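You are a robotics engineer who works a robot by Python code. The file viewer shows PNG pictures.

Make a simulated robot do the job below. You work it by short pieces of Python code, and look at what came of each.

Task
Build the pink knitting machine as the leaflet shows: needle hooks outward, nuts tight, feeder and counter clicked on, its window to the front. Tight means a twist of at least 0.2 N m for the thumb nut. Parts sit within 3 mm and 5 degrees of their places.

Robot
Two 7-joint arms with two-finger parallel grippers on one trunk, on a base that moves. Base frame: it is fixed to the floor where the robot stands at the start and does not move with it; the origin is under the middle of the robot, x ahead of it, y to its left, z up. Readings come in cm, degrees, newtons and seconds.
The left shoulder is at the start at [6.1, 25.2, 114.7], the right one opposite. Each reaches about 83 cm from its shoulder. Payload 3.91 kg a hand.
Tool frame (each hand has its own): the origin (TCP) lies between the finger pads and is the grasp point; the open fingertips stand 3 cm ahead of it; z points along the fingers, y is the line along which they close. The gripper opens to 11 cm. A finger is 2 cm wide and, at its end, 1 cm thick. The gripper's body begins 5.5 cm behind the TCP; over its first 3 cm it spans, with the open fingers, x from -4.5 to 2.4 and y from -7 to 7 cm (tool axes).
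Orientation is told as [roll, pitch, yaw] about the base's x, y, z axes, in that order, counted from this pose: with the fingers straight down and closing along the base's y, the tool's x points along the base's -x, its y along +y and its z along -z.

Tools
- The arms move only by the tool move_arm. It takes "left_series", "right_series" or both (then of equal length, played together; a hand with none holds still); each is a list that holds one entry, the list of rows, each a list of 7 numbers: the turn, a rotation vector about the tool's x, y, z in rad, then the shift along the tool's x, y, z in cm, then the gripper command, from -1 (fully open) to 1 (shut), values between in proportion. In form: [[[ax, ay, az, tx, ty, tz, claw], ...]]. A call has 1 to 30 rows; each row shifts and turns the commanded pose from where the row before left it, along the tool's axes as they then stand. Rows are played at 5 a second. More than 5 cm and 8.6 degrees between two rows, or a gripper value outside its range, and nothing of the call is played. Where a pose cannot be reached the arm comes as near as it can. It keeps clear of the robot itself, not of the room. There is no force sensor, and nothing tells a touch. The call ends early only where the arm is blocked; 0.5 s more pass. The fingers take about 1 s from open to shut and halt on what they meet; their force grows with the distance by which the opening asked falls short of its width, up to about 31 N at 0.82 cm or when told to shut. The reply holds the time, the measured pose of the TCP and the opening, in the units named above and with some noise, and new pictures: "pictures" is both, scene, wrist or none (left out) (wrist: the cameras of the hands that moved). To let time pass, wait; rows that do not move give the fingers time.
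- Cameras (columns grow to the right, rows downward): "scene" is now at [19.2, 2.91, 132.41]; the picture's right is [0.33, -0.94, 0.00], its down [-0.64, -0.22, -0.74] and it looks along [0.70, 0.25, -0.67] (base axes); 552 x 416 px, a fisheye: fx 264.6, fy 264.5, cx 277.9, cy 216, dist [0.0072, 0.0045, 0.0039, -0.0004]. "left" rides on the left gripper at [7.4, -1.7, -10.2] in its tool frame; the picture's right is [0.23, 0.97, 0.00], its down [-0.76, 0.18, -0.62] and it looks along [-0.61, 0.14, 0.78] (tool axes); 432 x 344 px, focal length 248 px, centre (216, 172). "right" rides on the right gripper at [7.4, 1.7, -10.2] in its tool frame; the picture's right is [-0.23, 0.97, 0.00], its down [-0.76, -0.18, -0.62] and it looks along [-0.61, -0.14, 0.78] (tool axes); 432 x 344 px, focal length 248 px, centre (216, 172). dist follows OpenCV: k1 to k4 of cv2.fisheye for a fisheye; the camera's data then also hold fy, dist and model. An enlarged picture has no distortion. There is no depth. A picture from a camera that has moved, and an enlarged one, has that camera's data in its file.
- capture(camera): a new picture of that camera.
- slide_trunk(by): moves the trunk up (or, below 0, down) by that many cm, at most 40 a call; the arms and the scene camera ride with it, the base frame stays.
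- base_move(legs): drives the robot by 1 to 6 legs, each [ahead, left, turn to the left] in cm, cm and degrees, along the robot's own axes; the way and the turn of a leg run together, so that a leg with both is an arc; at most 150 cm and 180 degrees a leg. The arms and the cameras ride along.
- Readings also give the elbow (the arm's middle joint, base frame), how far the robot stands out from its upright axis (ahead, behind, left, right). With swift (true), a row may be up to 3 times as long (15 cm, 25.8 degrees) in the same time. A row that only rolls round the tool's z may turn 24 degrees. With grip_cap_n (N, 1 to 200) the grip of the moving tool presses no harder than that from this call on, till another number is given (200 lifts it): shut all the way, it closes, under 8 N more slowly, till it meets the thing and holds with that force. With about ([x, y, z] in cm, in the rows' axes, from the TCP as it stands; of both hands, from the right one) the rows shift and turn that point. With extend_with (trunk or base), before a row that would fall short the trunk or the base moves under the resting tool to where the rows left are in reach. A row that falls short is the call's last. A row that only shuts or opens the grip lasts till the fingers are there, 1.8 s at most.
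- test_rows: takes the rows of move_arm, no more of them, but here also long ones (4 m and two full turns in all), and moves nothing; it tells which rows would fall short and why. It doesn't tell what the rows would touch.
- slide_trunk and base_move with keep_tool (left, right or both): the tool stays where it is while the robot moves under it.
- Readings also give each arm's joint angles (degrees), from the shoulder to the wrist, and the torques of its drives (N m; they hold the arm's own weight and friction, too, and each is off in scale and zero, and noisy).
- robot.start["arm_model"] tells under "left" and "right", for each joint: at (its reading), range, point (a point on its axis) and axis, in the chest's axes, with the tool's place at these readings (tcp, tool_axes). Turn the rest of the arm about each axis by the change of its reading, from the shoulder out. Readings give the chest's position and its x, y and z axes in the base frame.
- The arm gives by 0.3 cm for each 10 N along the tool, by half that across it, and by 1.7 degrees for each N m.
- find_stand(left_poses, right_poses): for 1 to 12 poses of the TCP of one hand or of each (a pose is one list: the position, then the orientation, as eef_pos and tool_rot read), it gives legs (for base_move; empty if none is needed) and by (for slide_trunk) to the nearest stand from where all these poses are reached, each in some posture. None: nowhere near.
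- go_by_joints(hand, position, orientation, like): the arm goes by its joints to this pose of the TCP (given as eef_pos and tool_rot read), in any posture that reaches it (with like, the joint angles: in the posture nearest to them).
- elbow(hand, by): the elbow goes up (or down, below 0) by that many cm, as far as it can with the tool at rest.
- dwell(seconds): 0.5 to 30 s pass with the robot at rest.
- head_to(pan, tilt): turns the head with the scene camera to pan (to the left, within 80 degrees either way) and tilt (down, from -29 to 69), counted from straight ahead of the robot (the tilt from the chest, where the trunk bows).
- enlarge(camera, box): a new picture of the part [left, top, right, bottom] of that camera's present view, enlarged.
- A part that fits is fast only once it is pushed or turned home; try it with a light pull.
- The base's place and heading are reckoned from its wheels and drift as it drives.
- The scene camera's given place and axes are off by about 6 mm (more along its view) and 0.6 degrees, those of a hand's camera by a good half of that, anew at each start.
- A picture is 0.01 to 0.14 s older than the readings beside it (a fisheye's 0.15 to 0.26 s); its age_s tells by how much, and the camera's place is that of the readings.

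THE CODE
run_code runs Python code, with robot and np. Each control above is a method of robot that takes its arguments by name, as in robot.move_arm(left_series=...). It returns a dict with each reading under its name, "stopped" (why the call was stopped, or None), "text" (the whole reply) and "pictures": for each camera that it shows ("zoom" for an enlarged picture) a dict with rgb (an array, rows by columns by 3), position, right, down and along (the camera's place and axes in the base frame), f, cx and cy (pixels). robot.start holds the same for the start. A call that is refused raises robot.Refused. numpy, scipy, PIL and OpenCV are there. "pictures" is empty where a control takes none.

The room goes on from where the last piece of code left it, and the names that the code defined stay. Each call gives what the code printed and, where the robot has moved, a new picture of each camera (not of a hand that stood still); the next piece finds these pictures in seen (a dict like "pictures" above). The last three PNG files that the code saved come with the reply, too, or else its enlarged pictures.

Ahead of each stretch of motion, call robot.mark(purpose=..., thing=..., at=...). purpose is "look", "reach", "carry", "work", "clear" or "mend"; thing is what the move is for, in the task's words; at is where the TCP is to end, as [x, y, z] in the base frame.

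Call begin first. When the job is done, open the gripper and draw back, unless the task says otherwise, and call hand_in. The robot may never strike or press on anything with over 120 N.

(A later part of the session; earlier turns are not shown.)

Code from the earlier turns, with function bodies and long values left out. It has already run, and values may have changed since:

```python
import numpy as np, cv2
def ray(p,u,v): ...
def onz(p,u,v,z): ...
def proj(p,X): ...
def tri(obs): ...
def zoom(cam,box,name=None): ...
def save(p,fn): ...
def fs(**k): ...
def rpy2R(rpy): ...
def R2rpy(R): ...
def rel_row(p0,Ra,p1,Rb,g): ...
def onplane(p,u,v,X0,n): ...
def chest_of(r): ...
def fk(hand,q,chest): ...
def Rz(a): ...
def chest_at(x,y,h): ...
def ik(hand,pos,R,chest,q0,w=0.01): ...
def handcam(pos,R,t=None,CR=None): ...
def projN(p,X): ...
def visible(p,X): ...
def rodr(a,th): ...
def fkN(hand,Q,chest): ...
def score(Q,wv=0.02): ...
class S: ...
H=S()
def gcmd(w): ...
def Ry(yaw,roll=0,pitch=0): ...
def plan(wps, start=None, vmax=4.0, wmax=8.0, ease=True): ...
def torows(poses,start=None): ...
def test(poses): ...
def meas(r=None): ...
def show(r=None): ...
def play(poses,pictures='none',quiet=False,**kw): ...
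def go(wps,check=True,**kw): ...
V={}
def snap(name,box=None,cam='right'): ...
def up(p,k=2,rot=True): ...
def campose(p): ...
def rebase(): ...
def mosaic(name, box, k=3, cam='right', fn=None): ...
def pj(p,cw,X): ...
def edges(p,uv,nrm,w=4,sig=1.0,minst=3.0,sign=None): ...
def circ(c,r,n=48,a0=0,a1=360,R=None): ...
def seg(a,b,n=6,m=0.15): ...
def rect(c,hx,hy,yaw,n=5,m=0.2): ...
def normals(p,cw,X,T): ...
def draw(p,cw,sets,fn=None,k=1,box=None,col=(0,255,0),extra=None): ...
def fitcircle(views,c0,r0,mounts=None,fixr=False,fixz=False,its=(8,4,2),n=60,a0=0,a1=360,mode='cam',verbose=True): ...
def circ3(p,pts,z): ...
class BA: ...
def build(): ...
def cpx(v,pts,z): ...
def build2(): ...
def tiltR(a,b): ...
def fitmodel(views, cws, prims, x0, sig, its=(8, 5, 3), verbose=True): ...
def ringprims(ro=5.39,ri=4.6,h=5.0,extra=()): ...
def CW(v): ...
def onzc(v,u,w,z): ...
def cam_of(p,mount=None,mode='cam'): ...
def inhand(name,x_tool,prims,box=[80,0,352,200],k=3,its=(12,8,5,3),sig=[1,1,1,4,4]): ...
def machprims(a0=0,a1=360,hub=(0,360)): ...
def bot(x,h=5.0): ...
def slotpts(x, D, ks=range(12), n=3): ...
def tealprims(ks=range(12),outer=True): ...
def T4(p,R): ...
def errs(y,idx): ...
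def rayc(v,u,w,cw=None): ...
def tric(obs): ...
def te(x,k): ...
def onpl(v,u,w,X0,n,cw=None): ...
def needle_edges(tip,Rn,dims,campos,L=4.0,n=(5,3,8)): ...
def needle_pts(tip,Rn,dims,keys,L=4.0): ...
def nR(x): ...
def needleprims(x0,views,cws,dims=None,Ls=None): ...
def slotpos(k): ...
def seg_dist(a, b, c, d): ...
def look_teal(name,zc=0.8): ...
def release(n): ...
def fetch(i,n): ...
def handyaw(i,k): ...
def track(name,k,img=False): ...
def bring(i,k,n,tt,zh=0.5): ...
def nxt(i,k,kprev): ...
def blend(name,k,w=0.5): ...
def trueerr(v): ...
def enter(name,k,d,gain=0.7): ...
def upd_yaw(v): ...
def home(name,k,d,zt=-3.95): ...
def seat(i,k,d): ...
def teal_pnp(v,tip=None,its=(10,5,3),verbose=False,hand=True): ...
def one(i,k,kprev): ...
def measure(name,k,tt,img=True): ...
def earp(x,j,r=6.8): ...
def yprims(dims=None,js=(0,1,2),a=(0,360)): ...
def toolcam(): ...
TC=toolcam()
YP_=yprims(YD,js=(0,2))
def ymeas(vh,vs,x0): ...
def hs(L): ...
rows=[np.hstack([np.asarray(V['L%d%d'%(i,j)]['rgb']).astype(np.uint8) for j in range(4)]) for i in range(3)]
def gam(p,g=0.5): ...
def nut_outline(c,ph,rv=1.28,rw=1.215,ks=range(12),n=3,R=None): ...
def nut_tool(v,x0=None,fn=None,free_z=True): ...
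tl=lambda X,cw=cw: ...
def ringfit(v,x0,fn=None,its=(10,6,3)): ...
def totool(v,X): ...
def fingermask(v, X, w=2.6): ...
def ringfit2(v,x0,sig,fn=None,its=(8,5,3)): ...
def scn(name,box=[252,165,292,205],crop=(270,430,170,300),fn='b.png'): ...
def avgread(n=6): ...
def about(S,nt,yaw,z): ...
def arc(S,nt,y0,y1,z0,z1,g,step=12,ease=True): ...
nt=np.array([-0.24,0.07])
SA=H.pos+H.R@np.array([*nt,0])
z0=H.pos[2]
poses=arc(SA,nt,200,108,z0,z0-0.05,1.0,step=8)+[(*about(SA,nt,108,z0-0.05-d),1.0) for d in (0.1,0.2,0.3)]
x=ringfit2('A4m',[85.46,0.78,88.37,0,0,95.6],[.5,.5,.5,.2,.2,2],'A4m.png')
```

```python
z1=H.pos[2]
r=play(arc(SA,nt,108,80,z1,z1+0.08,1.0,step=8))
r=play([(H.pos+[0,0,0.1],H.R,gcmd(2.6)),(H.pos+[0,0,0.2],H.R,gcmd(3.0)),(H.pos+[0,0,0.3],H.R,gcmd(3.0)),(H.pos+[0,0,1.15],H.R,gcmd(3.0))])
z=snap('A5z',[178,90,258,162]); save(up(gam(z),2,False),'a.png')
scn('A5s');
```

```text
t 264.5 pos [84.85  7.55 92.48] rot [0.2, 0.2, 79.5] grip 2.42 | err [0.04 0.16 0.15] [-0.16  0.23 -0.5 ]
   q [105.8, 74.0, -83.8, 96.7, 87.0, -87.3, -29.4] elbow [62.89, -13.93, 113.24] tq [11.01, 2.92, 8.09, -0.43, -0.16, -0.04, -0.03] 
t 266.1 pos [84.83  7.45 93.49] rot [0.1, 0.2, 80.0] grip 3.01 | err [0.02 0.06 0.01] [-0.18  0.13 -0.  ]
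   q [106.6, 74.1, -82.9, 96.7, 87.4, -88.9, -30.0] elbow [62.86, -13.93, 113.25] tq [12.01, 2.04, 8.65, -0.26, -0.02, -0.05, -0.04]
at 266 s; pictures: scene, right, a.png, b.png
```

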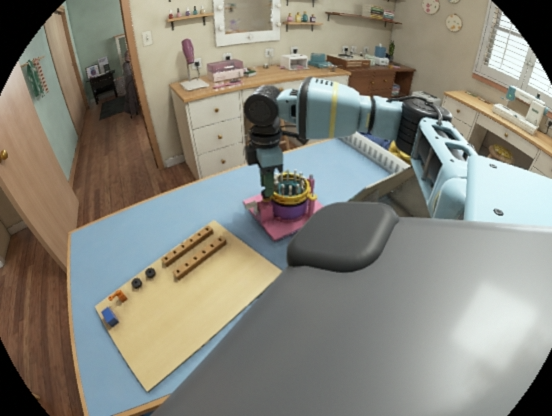

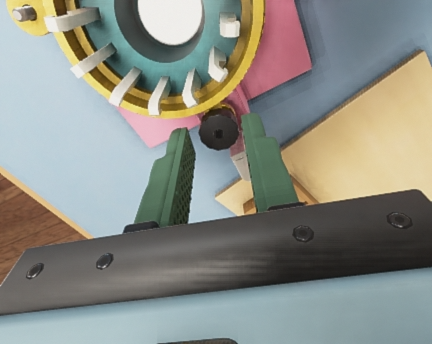

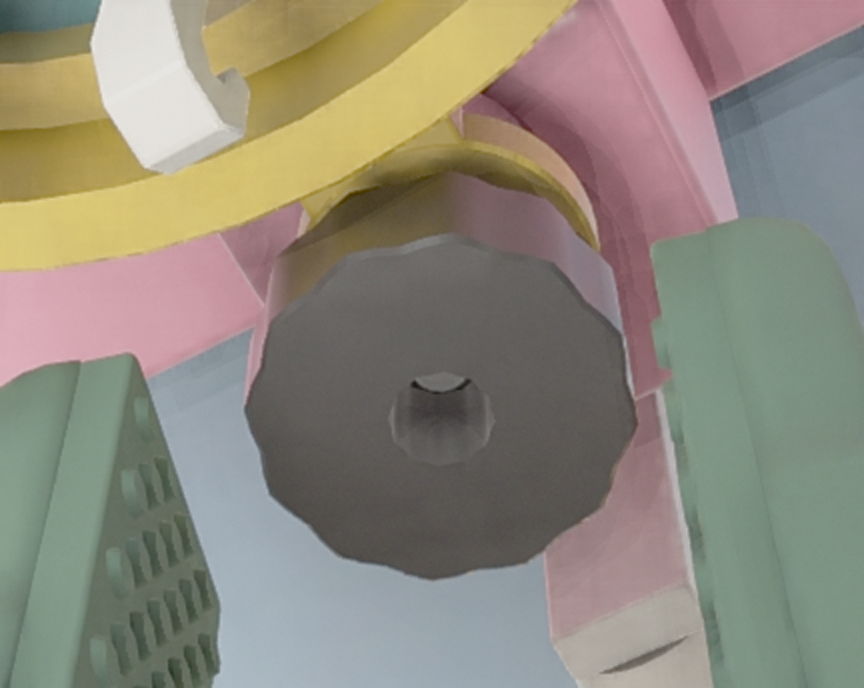

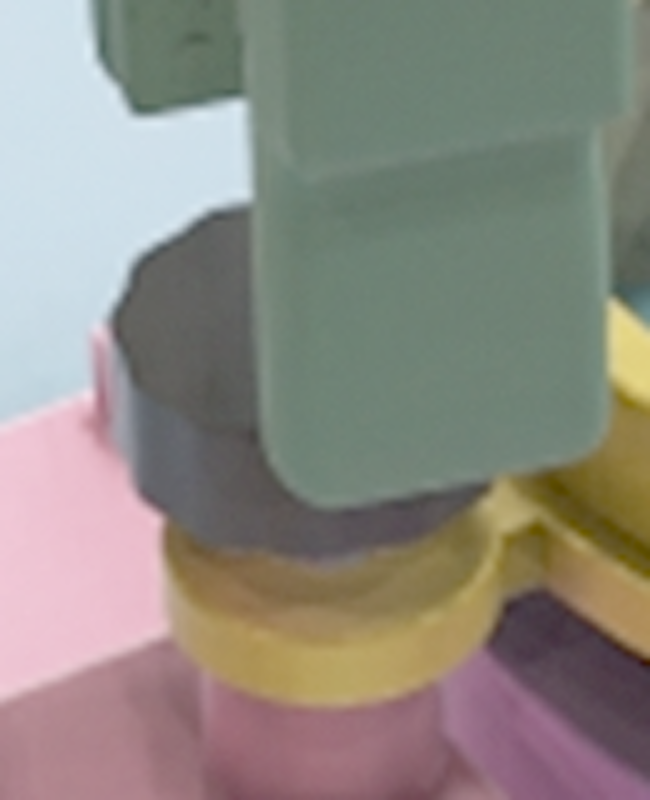

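```python
for v in ['A1s','A3s','A4s','A5s']:
    xs_=fitmodel([v],[CW(v)],[(lambda x:circ(x,1.09,30,80,220),),(lambda x:circ(x+[0,0,-0.45],1.09,16,90,210),)],[84.87,7.68,88.35],[.3,.3,.001],its=(7,5,3),verbose=False)
    print(v,CW(v)[0],xs_, V[v]['along'])
save(hs([up(V['A4s'],1,False),up(V['A5s'],1,False)]),'a.png')
y=nut_tool('A5z',x0=[-0.22,0.1,3.2,15],fn='b.png')
m=mosaic('A5m',[0,0,340,200],3)
x=ringfit2('A5m',[85.46,0.78,88.37,0,0,95.6],[.5,.5,.5,.2,.2,2],'A5m.png'); print(totool('A5m',earp(x,0,6.8)))
```

```text
A1s [ 38.32  28.41 131.7 ] [84.87  7.72 88.35] [ 0.63 -0.33 -0.71]
A3s [ 38.31  28.38 131.72] [84.85  7.71 88.35] [ 0.63 -0.33 -0.71]
A4s [ 38.2   28.42 131.75] [84.84  7.69 88.35] [ 0.63 -0.33 -0.71]
A5s [ 38.42  28.46 131.39] [84.89  7.7  88.35] [ 0.63 -0.33 -0.71]
nut in tool [-0.14  0.15  3.04 15.5 ] score 0.28
fit [85.38  0.86 88.46 -0.07  0.03 95.57] | 0.3(30) 0.2(30) 0.1(10)
[-0.23  0.2   5.01]
at 266 s; pictures: a.png, b.png, A5m.png
```

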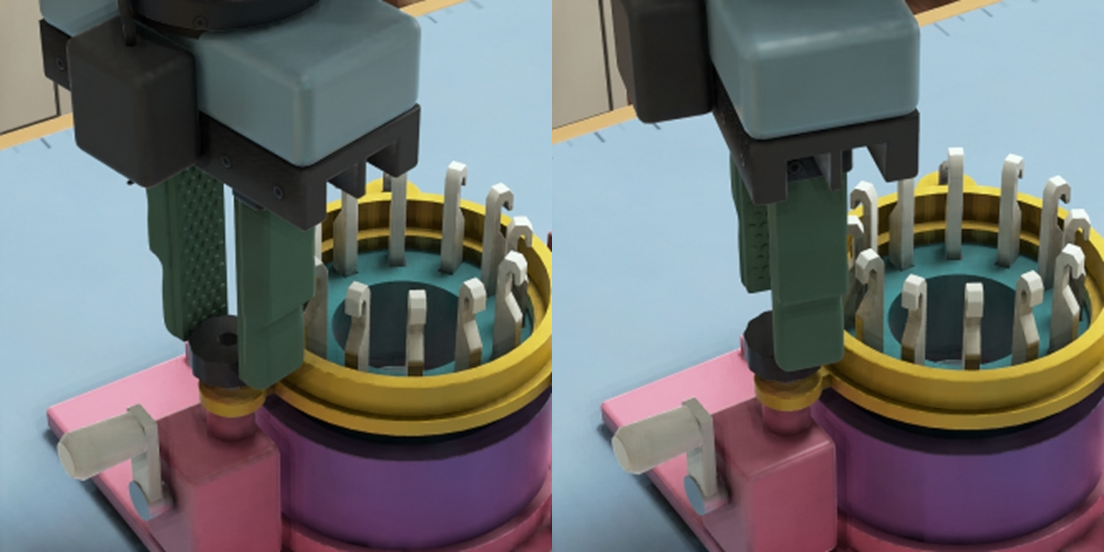

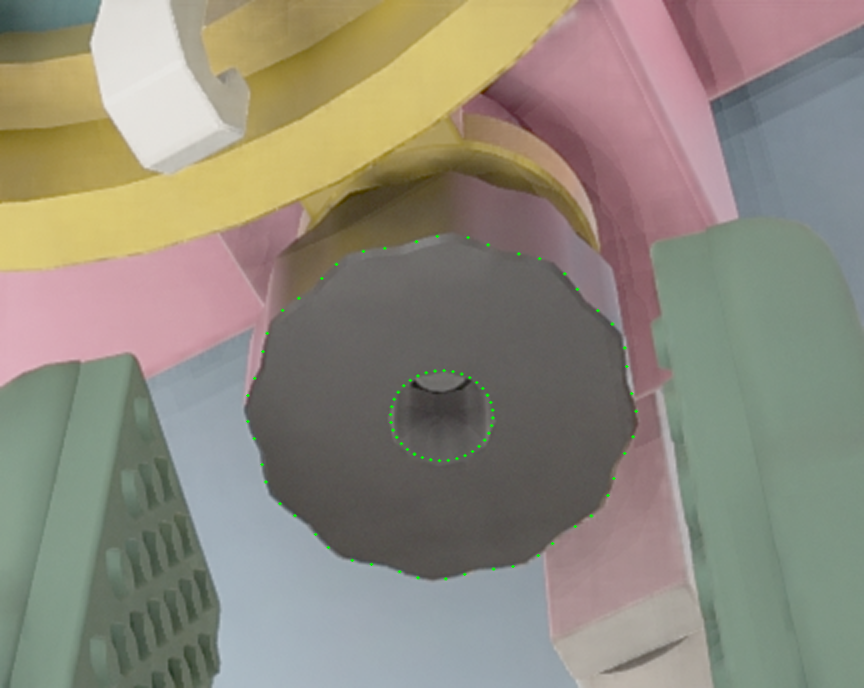

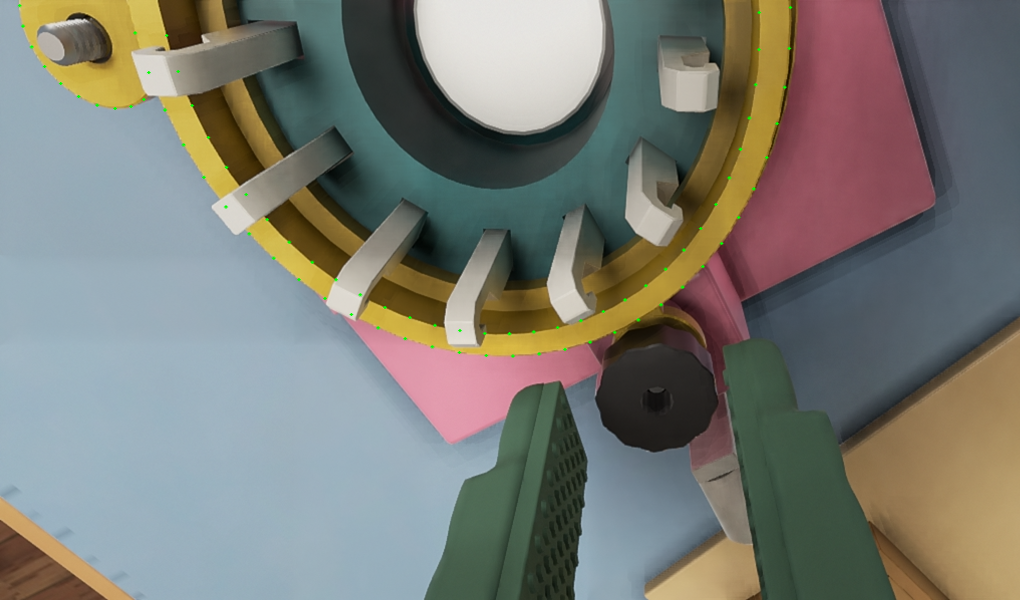

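```python
def rollposes(p,y0,y1,g,step=23.5,ease=True):
    n=max(1,int(np.ceil(abs(y1-y0)/step))); w=np.ones(n+(1 if ease and n>=3 else 0))
    if ease and n>=3: w[0]=w[-1]=0.5
    t=np.cumsum(w)/w.sum(); return [(np.array(p,float),Ry(y0+(y1-y0)*s),g) for s in t]
AX=np.array([84.80,7.67]); print(H.pos+H.R@np.array([-0.2,0.08,0]))
gs=gcmd(0.25)
zup=93.4; zp=92.66
P=lambda z:np.array([AX[0],AX[1],z])
poses=[(P(93.45),Ry(84),gcmd(1.6)),(P(zup),Ry(92),gs)]+rollposes(P(zup),92,215,gs)+[(P(93.05),Ry(215),gs),(P(92.85),Ry(215),gs),(P(zp),Ry(215),gs)]
print(test(poses)); print(np.round(torows(poses),3))
```

```text
[84.76  7.6  93.48]
every row is in reach
[[ 0.    0.   -0.07 -0.28  0.05  0.03  0.71]
 [ 0.    0.   -0.14  0.    0.    0.05  0.95]
 [ 0.    0.   -0.18  0.    0.    0.    0.95]
 [ 0.    0.   -0.36  0.    0.    0.    0.95]
 [ 0.    0.   -0.36  0.    0.    0.    0.95]
 [ 0.    0.   -0.36  0.    0.    0.    0.95]
 [ 0.    0.   -0.36  0.    0.    0.    0.95]
 [ 0.    0.   -0.36  0.    0.    0.    0.95]
 [ 0.    0.   -0.18  0.    0.    0.    0.95]
 [ 0.    0.    0.    0.    0.    0.35  0.95]
 [ 0.    0.    0.    0.    0.    0.2   0.95]
 [ 0.    0.    0.    0.    0.    0.19  0.95]]
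at 266 s; pictures: scene
```

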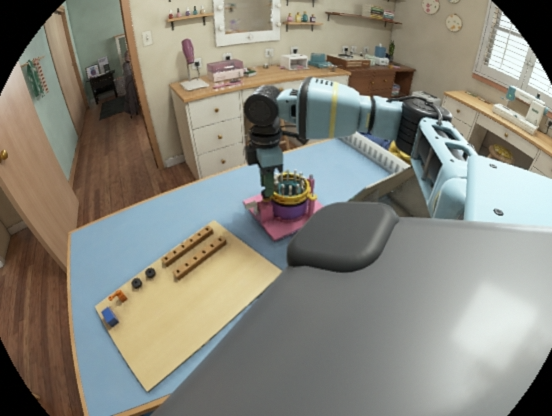

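```python
AX=np.array([84.78,7.64])
poses=[(P(93.45),Ry(84),gcmd(1.6)),(P(zup),Ry(92),gs)]+rollposes(P(zup),92,215,gs)+[(P(93.05),Ry(215),gs),(P(92.85),Ry(215),gs),(P(zp),Ry(215),gs)]
r=play(poses)
z=snap('A6z',[178,90,258,162]); save(up(gam(z),2,False),'a.png')
scn('A6s');
```

```text
t 268.7 pos [84.88  7.69 92.92] rot [0.1, -0.1, -145.1] grip 0.25 | err [0.1  0.05 0.26] [-0.14  0.02 -0.1 ]
   q [107.3, 73.9, -84.4, 96.6, 87.3, -87.7, -164.7] elbow [62.82, -13.97, 113.13] tq [9.6, 0.73, 7.1, -1.0, -0.06, 0.17, -0.07]
at 269 s; pictures: scene, right, a.png, b.png
```

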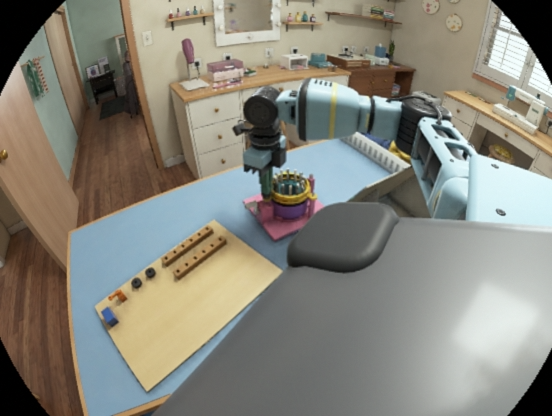

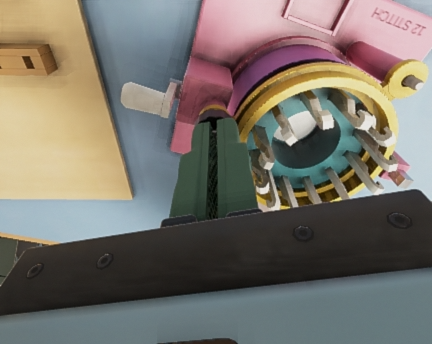

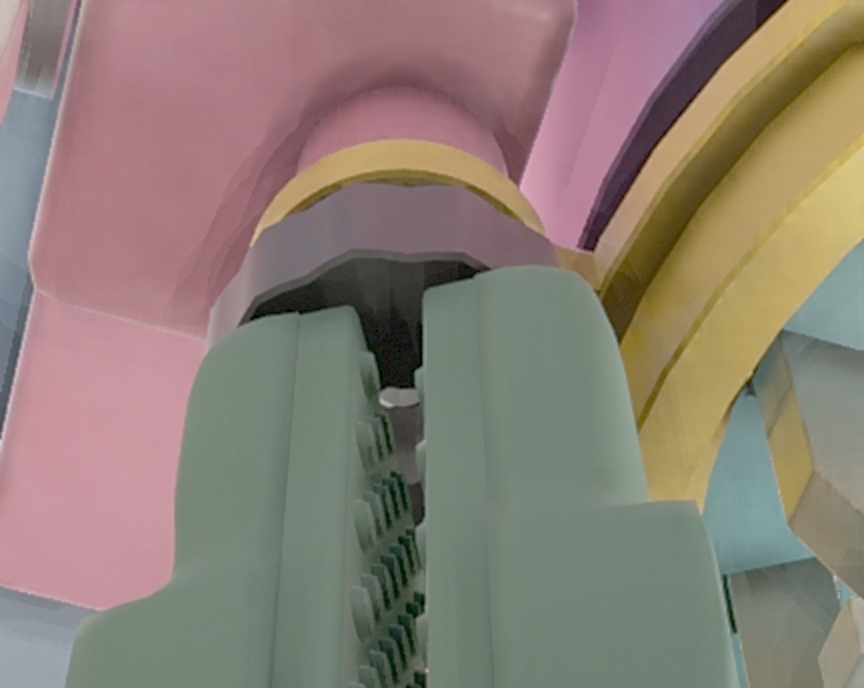

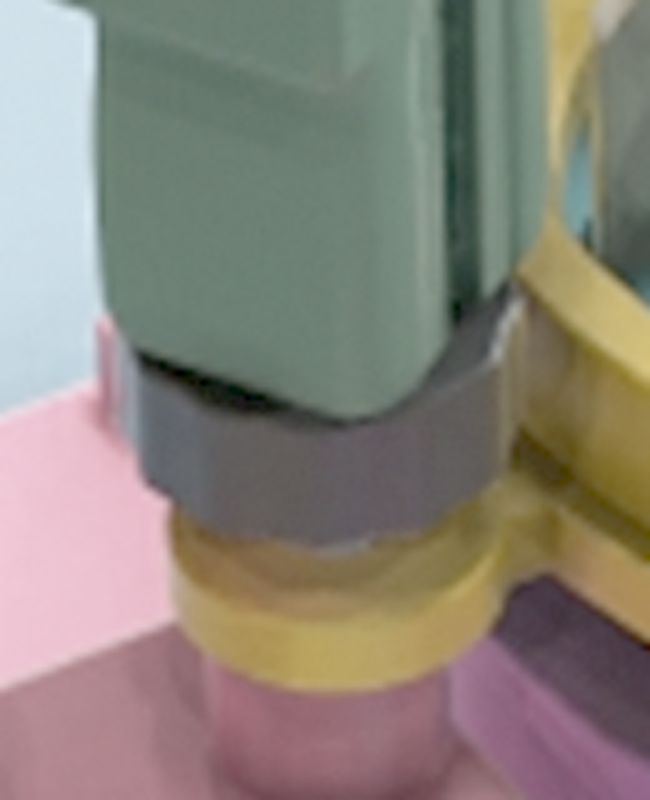

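```python
print(pj(V['A6z'],TC,np.array([0,0.06,2.65]))*2)
r=play(rollposes(P(zp),215,-115,gs,step=22))
z=snap('A7z',[178,90,258,162]); save(hs([up(gam(V['A6z']),2,False),up(gam(z),2,False)]),'a.png')
im=scn('A7s',fn=None); save(hs([cv2.resize(gam(V['A6s'])['rgb'][270:430,170:300],None,fx=5,fy=5,interpolation=cv2.INTER_CUBIC),im]),'b.png')
```

```text
[[422.95 431.18]]
t 272.4 pos [84.89  7.73 92.9 ] rot [0.0, -0.2, -115.4] grip 0.31 | err [0.11 0.09 0.24] [-0.18  0.09 -0.4 ]
   q [104.3, 73.7, -81.2, 96.6, 86.5, -88.5, 165.7] elbow [63.06, -14.0, 112.91] tq [10.79, 2.14, 7.39, -0.36, -0.13, 0.1, 0.06]
at 272 s; pictures: scene, right, a.png, b.png
```

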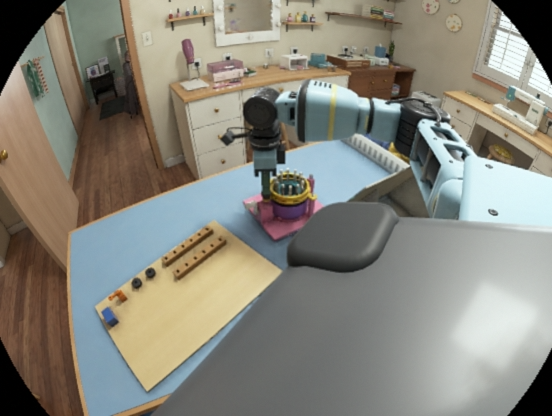

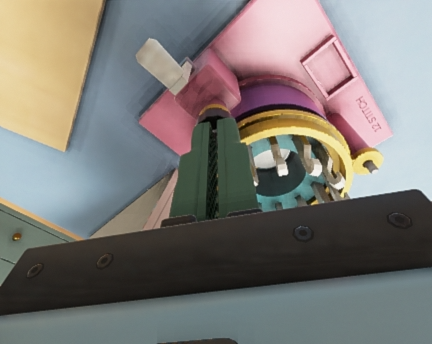

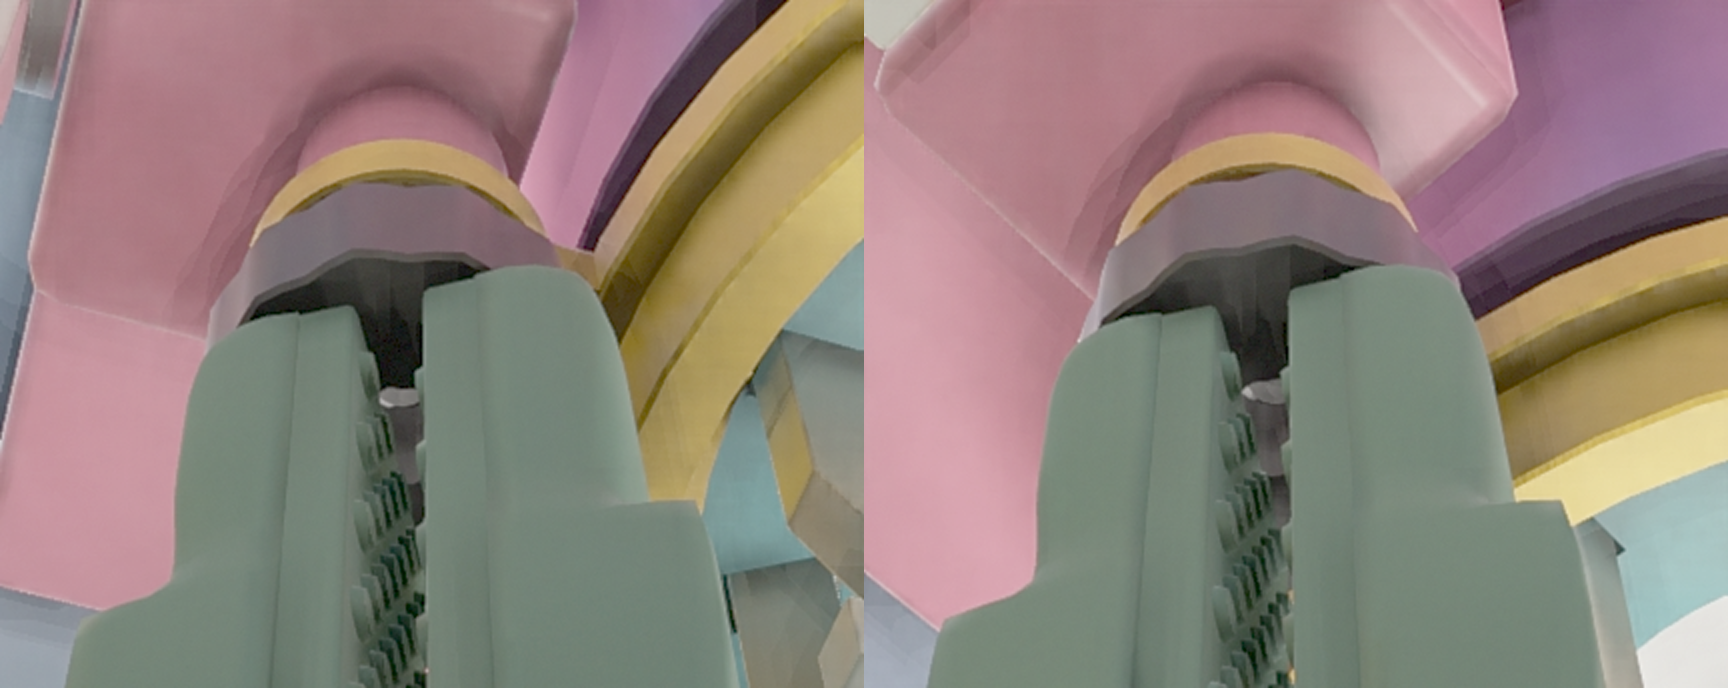

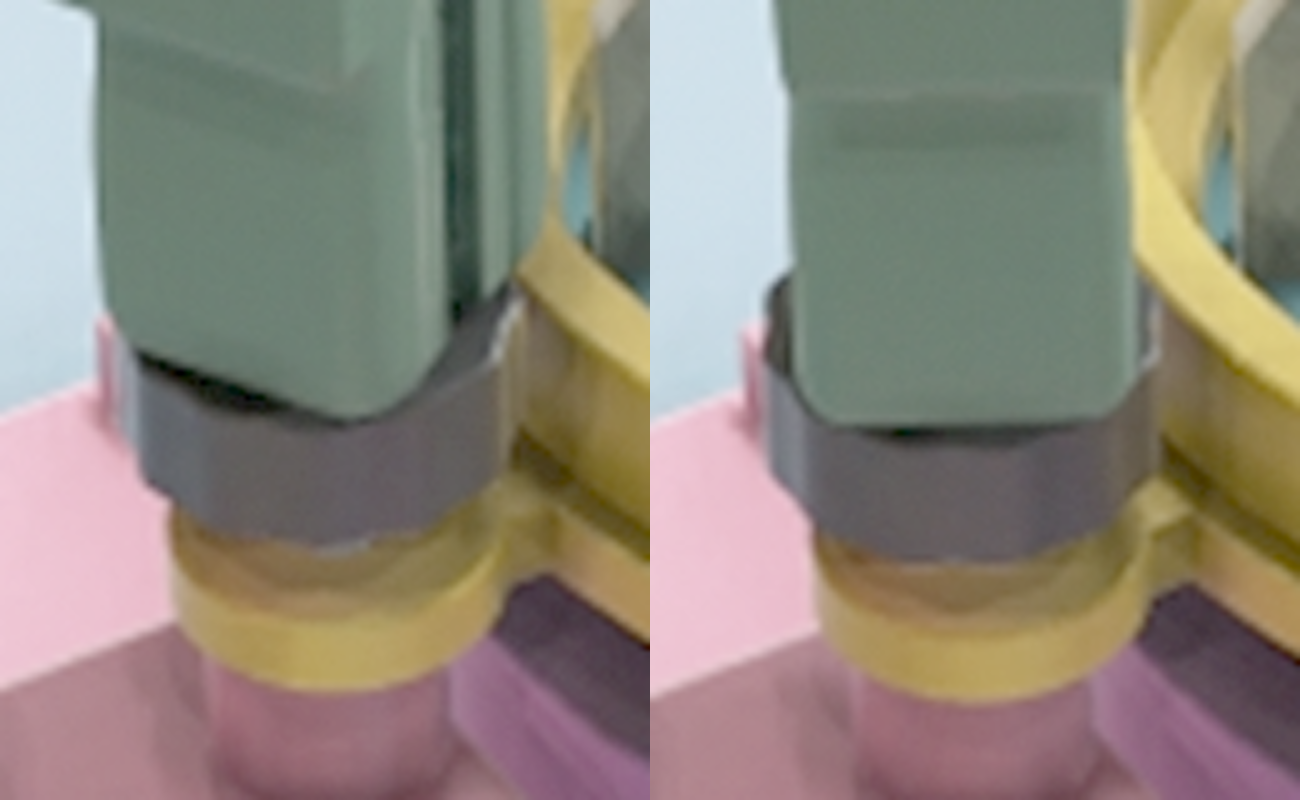

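```python
def nut_hand(v,x0=(0,0.06,2.65),fn=None,k=3):
    # nut (front lobes top & bottom) and ear arcs in the tool frame
    V[v+'g']=gam(V[v]); g=v+'g'
    def front(c,ph):
        X,T=nut_outline(c,ph); a=np.degrees(np.arctan2(X[:,1]-c[1],X[:,0]-c[0])); return X,T,a
    best=None
    for ph in np.arange(0,30,5):
        X,T,a=front(np.array(x0),ph); kt=np.abs(a+8)<30; kb=np.abs(a+8)<52
        f1=lambda x:tuple(q[kt] for q in nut_outline([x[0],x[1],x0[2]],x[2],rv=1.24,rw=1.185))
        f2=lambda x:tuple(q[kb] for q in nut_outline([x[0],x[1],x0[2]+0.92],x[2]))
        f3=lambda x:circ([x[3],x[4],x0[2]+x[5]+0.45],1.09,24,-60,45)
        y=fitmodel([g],[TC],[(f1,),(f2,),(f3,)],[x0[0],x0[1]-0.1,ph,x0[0],x0[1]-0.1,1.75],[.3,.3,10,.3,.3,.001],its=(8,5,3),verbose=False)
        sc=0
        for f in (f1,f2):
            X,T=f(y); uv,nr=normals(V[g],TC,X,T); e_,ok=edges(V[g],uv,nr,4,minst=1); sc+=np.where(ok,np.minimum(np.abs(((uv-e_)*nr).sum(1)),2),2).mean()
        if best is None or sc<best[0]: best=(sc,y,[f1(y)[0],f2(y)[0],f3(y)[0]])
    print(v,best[1].round(3),round(best[0],2))
    return draw(V[g],TC,best[2],fn,k,box=[100,40,320,250])
save(hs([nut_hand('A6z',k=4),nut_hand('A7z',k=4)]),'a.png')
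```

```text
A6z [ 0.05 -0.01 29.17 -0.07 -0.11  1.75] 2.38
A7z [ 0.12  0.01 16.83 -0.03 -0.08  1.75] 1.5
at 272 s; pictures: a.png
```

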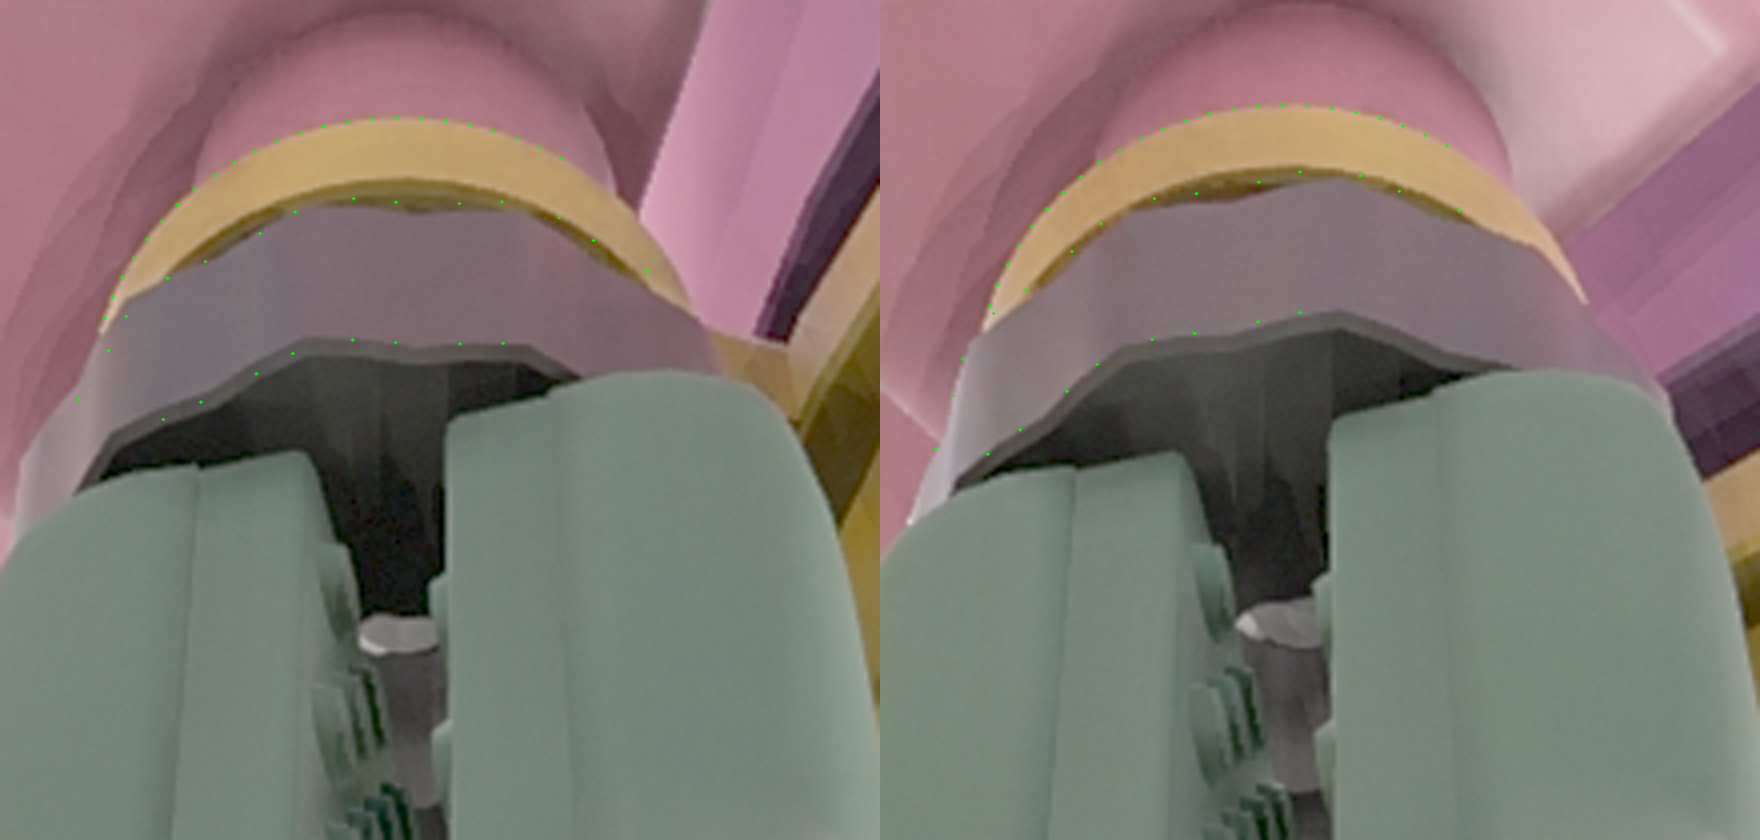

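```python
LL=np.vstack(rows)[::-1,::-1] if isinstance(rows,list) and hasattr(rows[0],'shape') else None
LL=np.vstack([np.hstack([np.asarray(V['L%d%d'%(i,j)]['rgb']).astype(np.uint8) for j in range(4)]) for i in range(3)])[::-1,::-1]
g_=lambda a:(255*(a.astype(np.float32)/255)**0.6).astype(np.uint8)
save(hs([cv2.resize(g_(LL[745:825,395:470]),None,fx=8,fy=8,interpolation=cv2.INTER_CUBIC),cv2.resize(g_(LL[740:820,540:615]),None,fx=8,fy=8,interpolation=cv2.INTER_CUBIC),cv2.resize(g_(LL[360:440,740:815]),None,fx=8,fy=8,interpolation=cv2.INTER_CUBIC)]),'a.png')
```

```text
at 272 s; pictures: a.png
```

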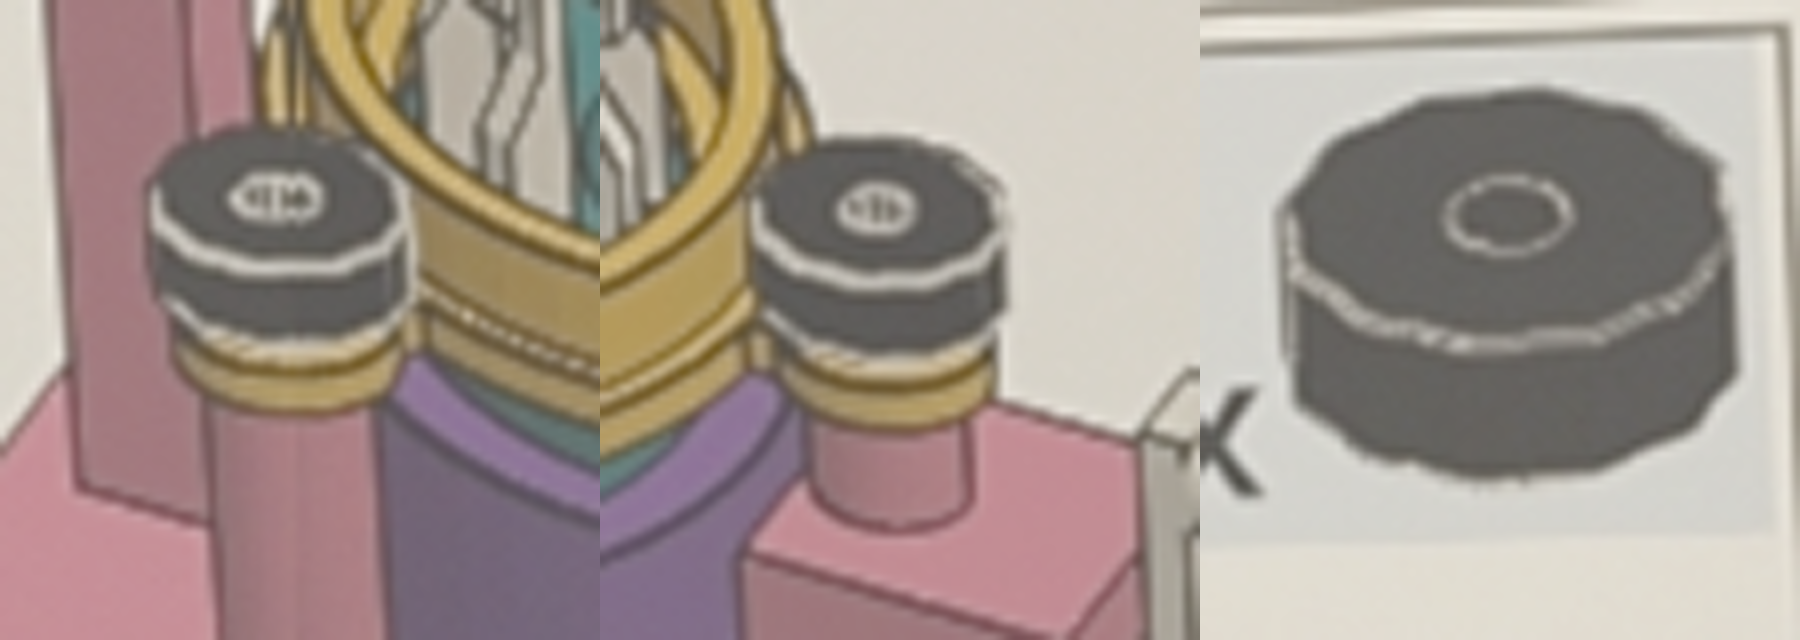

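```python
AX=np.array([84.73,7.71])
def spin(zc,pre=0.38,y0=215,y1=-115,yfrom=-115,step=22,**kw):
    # lift, wind back, press, spin clockwise
    ps=[(P(zc+0.05),Ry(yfrom),gs),(P(zc+0.3),Ry(yfrom),gs)]+rollposes(P(zc+0.3),yfrom,y0,gs)+[(P(zc-0.05),Ry(y0),gs),(P(zc-pre),Ry(y0),gs),(P(zc-pre),Ry(y0),gs)]
    play(ps,**kw)
def spin2(zc,pre=0.38,y0=215,y1=-115,step=22,**kw):
    return play(rollposes(P(zc-pre),y0,y1,gs,step=step),**kw)
zc=92.89
spin(zc); z=snap('A8z',[178,90,258,162]); scn('A8s',fn=None)
spin2(zc); z=snap('A9z',[178,90,258,162]); im=scn('A9s',fn=None)
save(hs([nut_hand('A8z',k=4),nut_hand('A9z',k=4)]),'a.png')
crop=lambda v:cv2.resize(gam(V[v])['rgb'][270:430,170:300],None,fx=5,fy=5,interpolation=cv2.INTER_CUBIC)
save(hs([crop('A8s'),crop('A9s')]),'b.png')
```

```text
t 276.6 pos [84.75  7.89 92.85] rot [0.3, 0.0, -144.9] grip 0.3 | err [0.02 0.18 0.34] [-0.25 -0.17  0.1 ]
   q [105.1, 73.6, -82.7, 96.8, 86.5, -87.7, -164.5] elbow [62.94, -14.07, 113.01] tq [9.79, 2.05, 6.8, -0.42, 0.04, 0.1, -0.09] 
t 280.2 pos [84.91  7.8  92.77] rot [0.1, 0.0, -114.6] grip 0.29 | err [0.18 0.09 0.26] [-0.04 -0.09  0.4 ]
   q [101.2, 73.4, -78.2, 96.4, 85.9, -88.6, 164.7] elbow [62.99, -14.05, 112.78] tq [10.11, 2.7, 7.7, -0.66, -0.3, 0.29, 0.02] 
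A8z [ 0.06  0.13 18.02 -0.04 -0.08  1.75] 1.3
A9z [ 0.06  0.07 10.26 -0.12 -0.04  1.75] 1.55
at 280 s; pictures: scene, a.png, b.png
```

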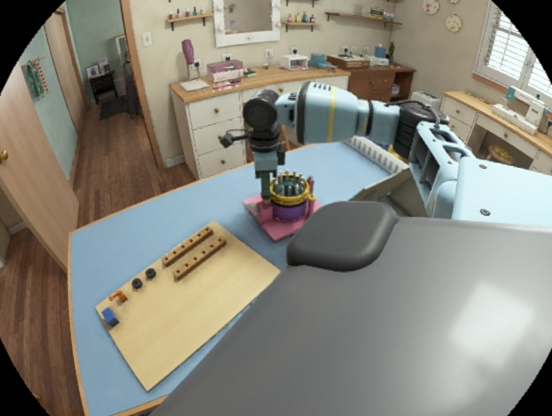

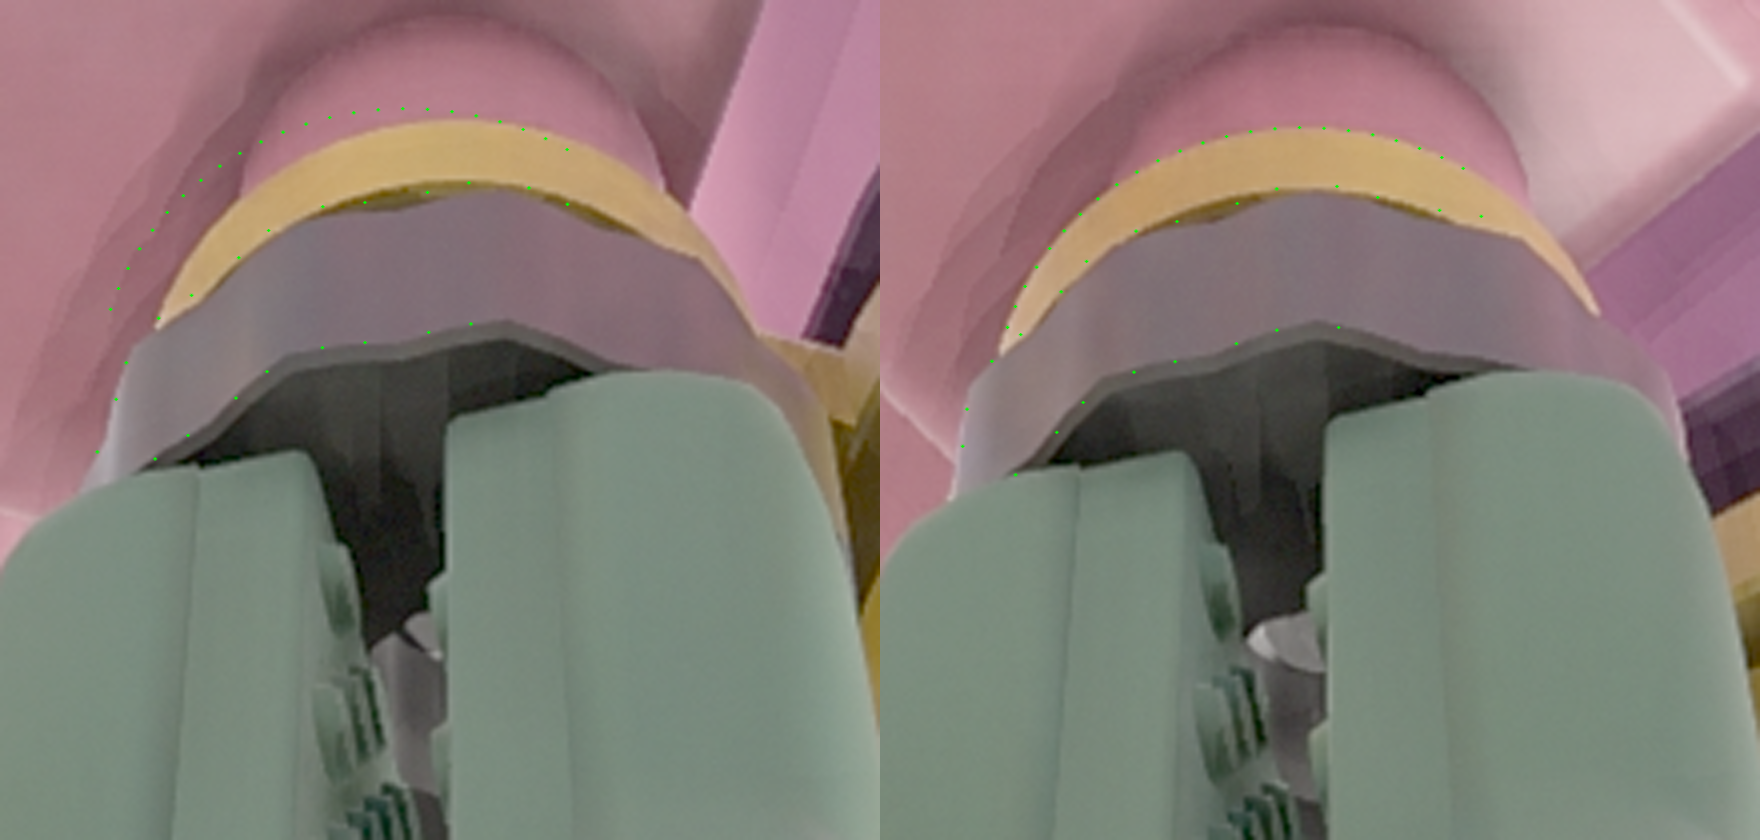

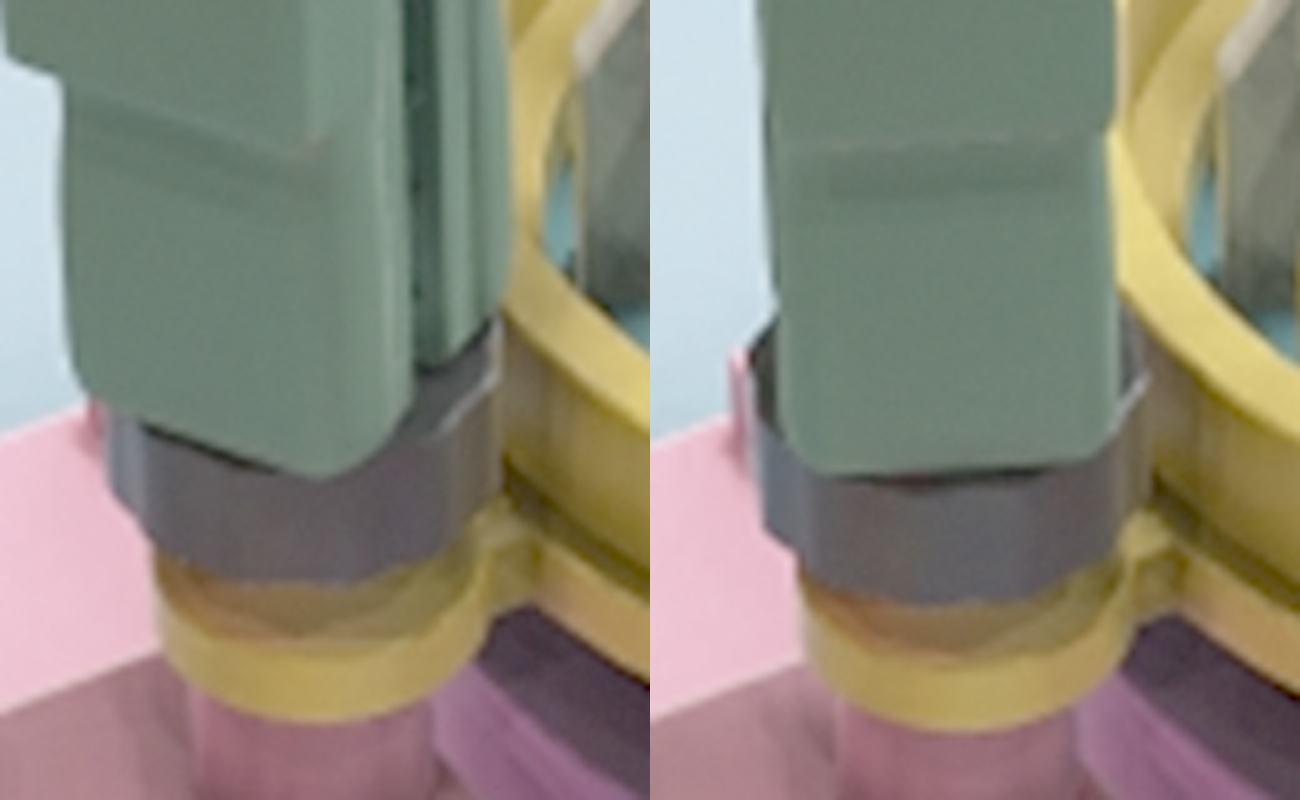

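```python
def nut_h(v,e0,off,h0,fn=None,a=(100,205)):
    g=v+'g'; V[g]=gam(V[v]); cw=CW(v)
    fe=lambda x:circ([x[0],x[1],87.9],1.09,24,a[0]-10,a[1]+10)
    e=fitmodel([g],[cw],[(fe,None,None)],e0,[.3,.3],its=(5,3,2),verbose=False)
    fk_=lambda x:circ([e[0]+off[0],e[1]+off[1],88.35+x[0]-0.92],1.245,24,*a)
    h=fitmodel([g],[cw],[(fk_,None,None)],[h0],[.5],its=(5,3,2),verbose=False)
    uv=pj(V[g],cw,np.array([e[0],e[1],89]))[0]
    im=draw(V[g],cw,[fe(e)[0],fk_(h)[0]],fn,4,box=[uv[0]-60,uv[1]-70,uv[0]+60,uv[1]+60])
    return h[0],e,im
ims=[]
for v in ['A4s','A6s','A7s','A8s','A9s']:
    h,e,im=nut_h(v,[84.87,7.7],[0.09,0.03],1.7); print(v,round(h,3),e)
AX=np.array([84.75,7.68]); zc=92.78; hs_=[h]
for i in range(3):
    spin(zc,quiet=True); spin2(zc); zc-=0.09
    snap('A1%dz'%i,[178,90,258,162]); scn('A1%ds'%i,fn=None)
    h,e,im=nut_h('A1%ds'%i,[84.87,7.7],[0.09,0.03],hs_[-1]-0.07); print(round(h,3),e); ims.append(im); hs_.append(h)
    if hs_[-2]-h<0.03: break
save(hs(ims),'b.png'); save(hs([up(gam(V['A1%dz'%j]),1.5,False) for j in range(i+1)]),'a.png')
```

```text
A4s 1.776 [84.81  7.7 ]
A6s 1.76 [84.81  7.69]
A7s 1.674 [84.82  7.7 ]
A8s 1.681 [84.8  7.7]
A9s 1.586 [84.81  7.7 ]
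t 288.0 pos [84.9   7.67 92.61] rot [0.0, 0.1, -115.1] grip 0.28 | err [ 0.15 -0.01  0.21] [ 0.09 -0.04 -0.1 ]
   q [100.1, 73.4, -77.4, 96.5, 85.5, -88.5, 165.4] elbow [62.85, -14.11, 112.68] tq [9.26, 3.44, 6.71, 0.06, 0.05, 0.26, 0.0] 
1.493 [84.81  7.7 ]
t 296.0 pos [84.88  7.76 92.48] rot [0.0, -0.1, -115.0] grip 0.29 | err [0.13 0.08 0.17] [-0.09  0.04  0.  ]
   q [101.7, 73.4, -79.1, 96.4, 85.8, -88.3, 165.3] elbow [63.04, -13.78, 112.63] tq [9.93, 3.28, 6.44, -0.73, 0.03, -0.27, 0.0] 
1.406 [84.81  7.71]
t 303.8 pos [84.9   7.87 92.44] rot [0.1, 0.0, -115.1] grip 0.29 | err [0.15 0.19 0.22] [-0.04 -0.09 -0.1 ]
   q [99.7, 73.1, -77.4, 96.2, 85.4, -88.4, 165.4] elbow [63.08, -13.9, 112.59] tq [9.12, 3.09, 6.01, -0.44, -0.11, 0.02, 0.01] 
1.404 [84.8   7.71]
at 304 s; pictures: scene, b.png, a.png
```

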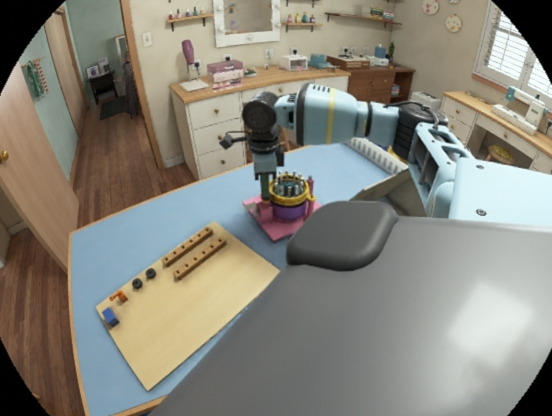

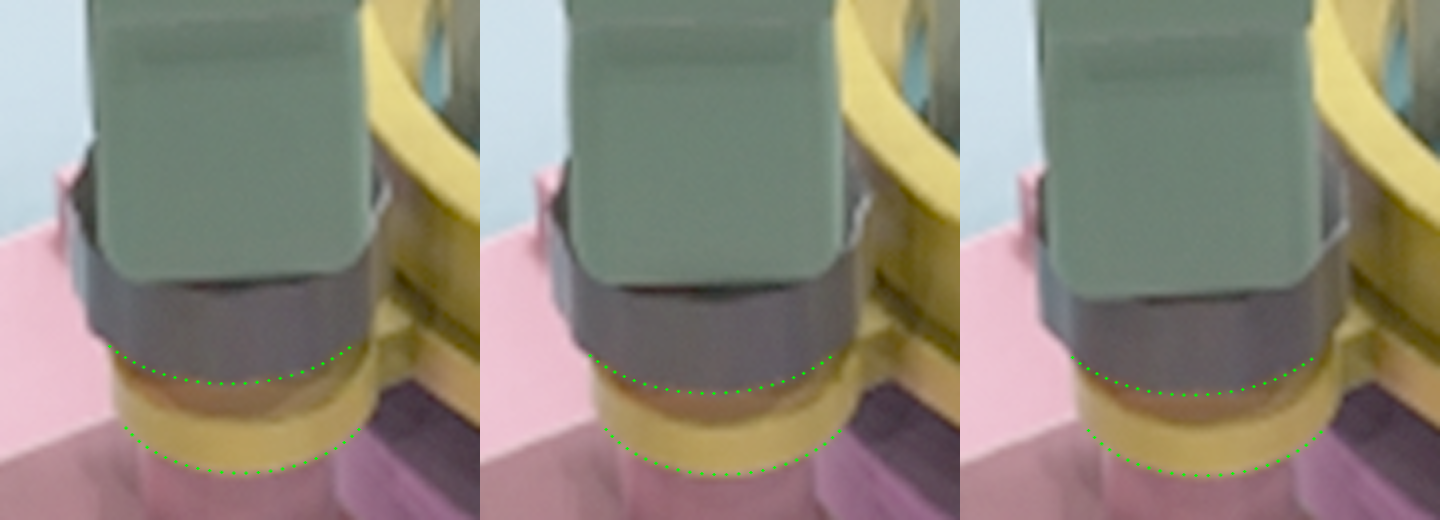

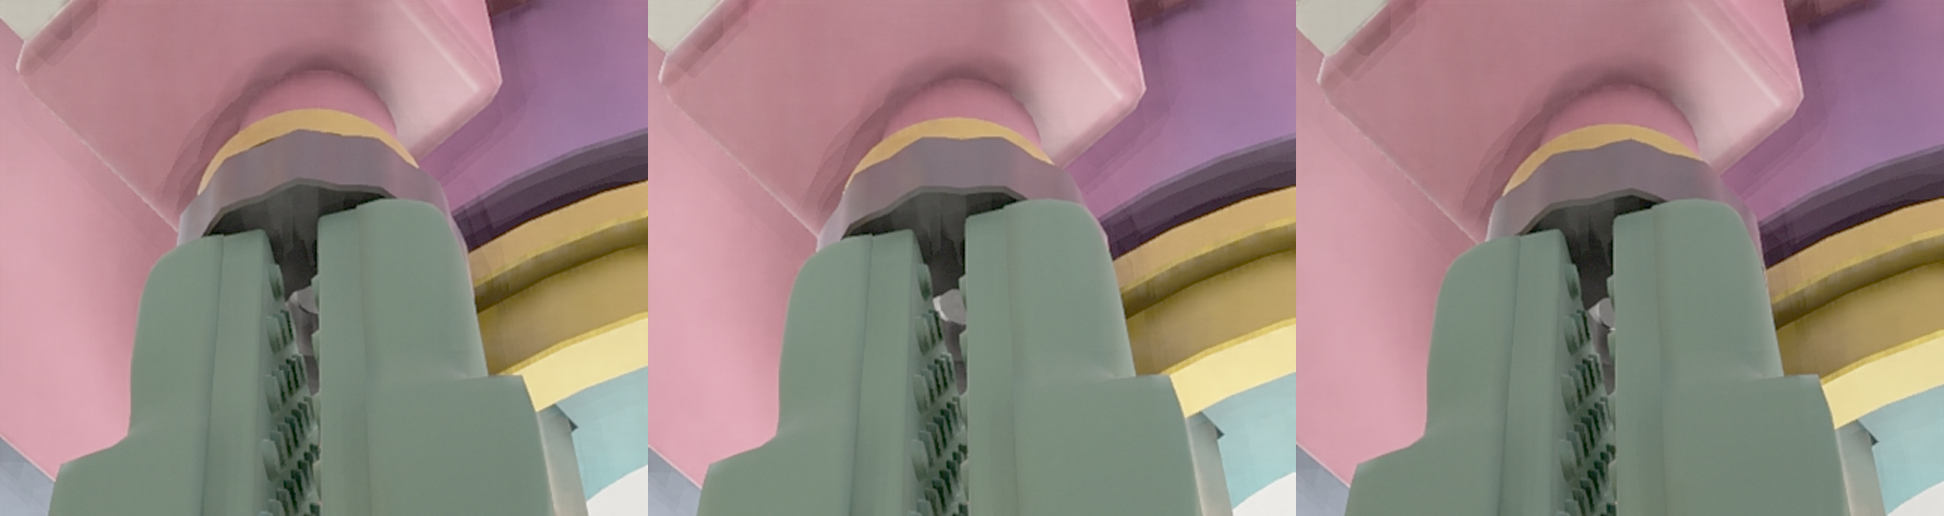

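```python
_=nut_hand('A12z',x0=(-0.05,0.2,2.65))
zc=92.58
ps=[(P(zc+0.05),Ry(-115),gs),(P(zc+0.4),Ry(-113),gcmd(0.8))]
# phase decides the entry yaw
```

```text
A12z [-0.06  0.1  15.65  0.02  0.04  1.75] 2.06
at 304 s; pictures: none, as the robot has not moved
```

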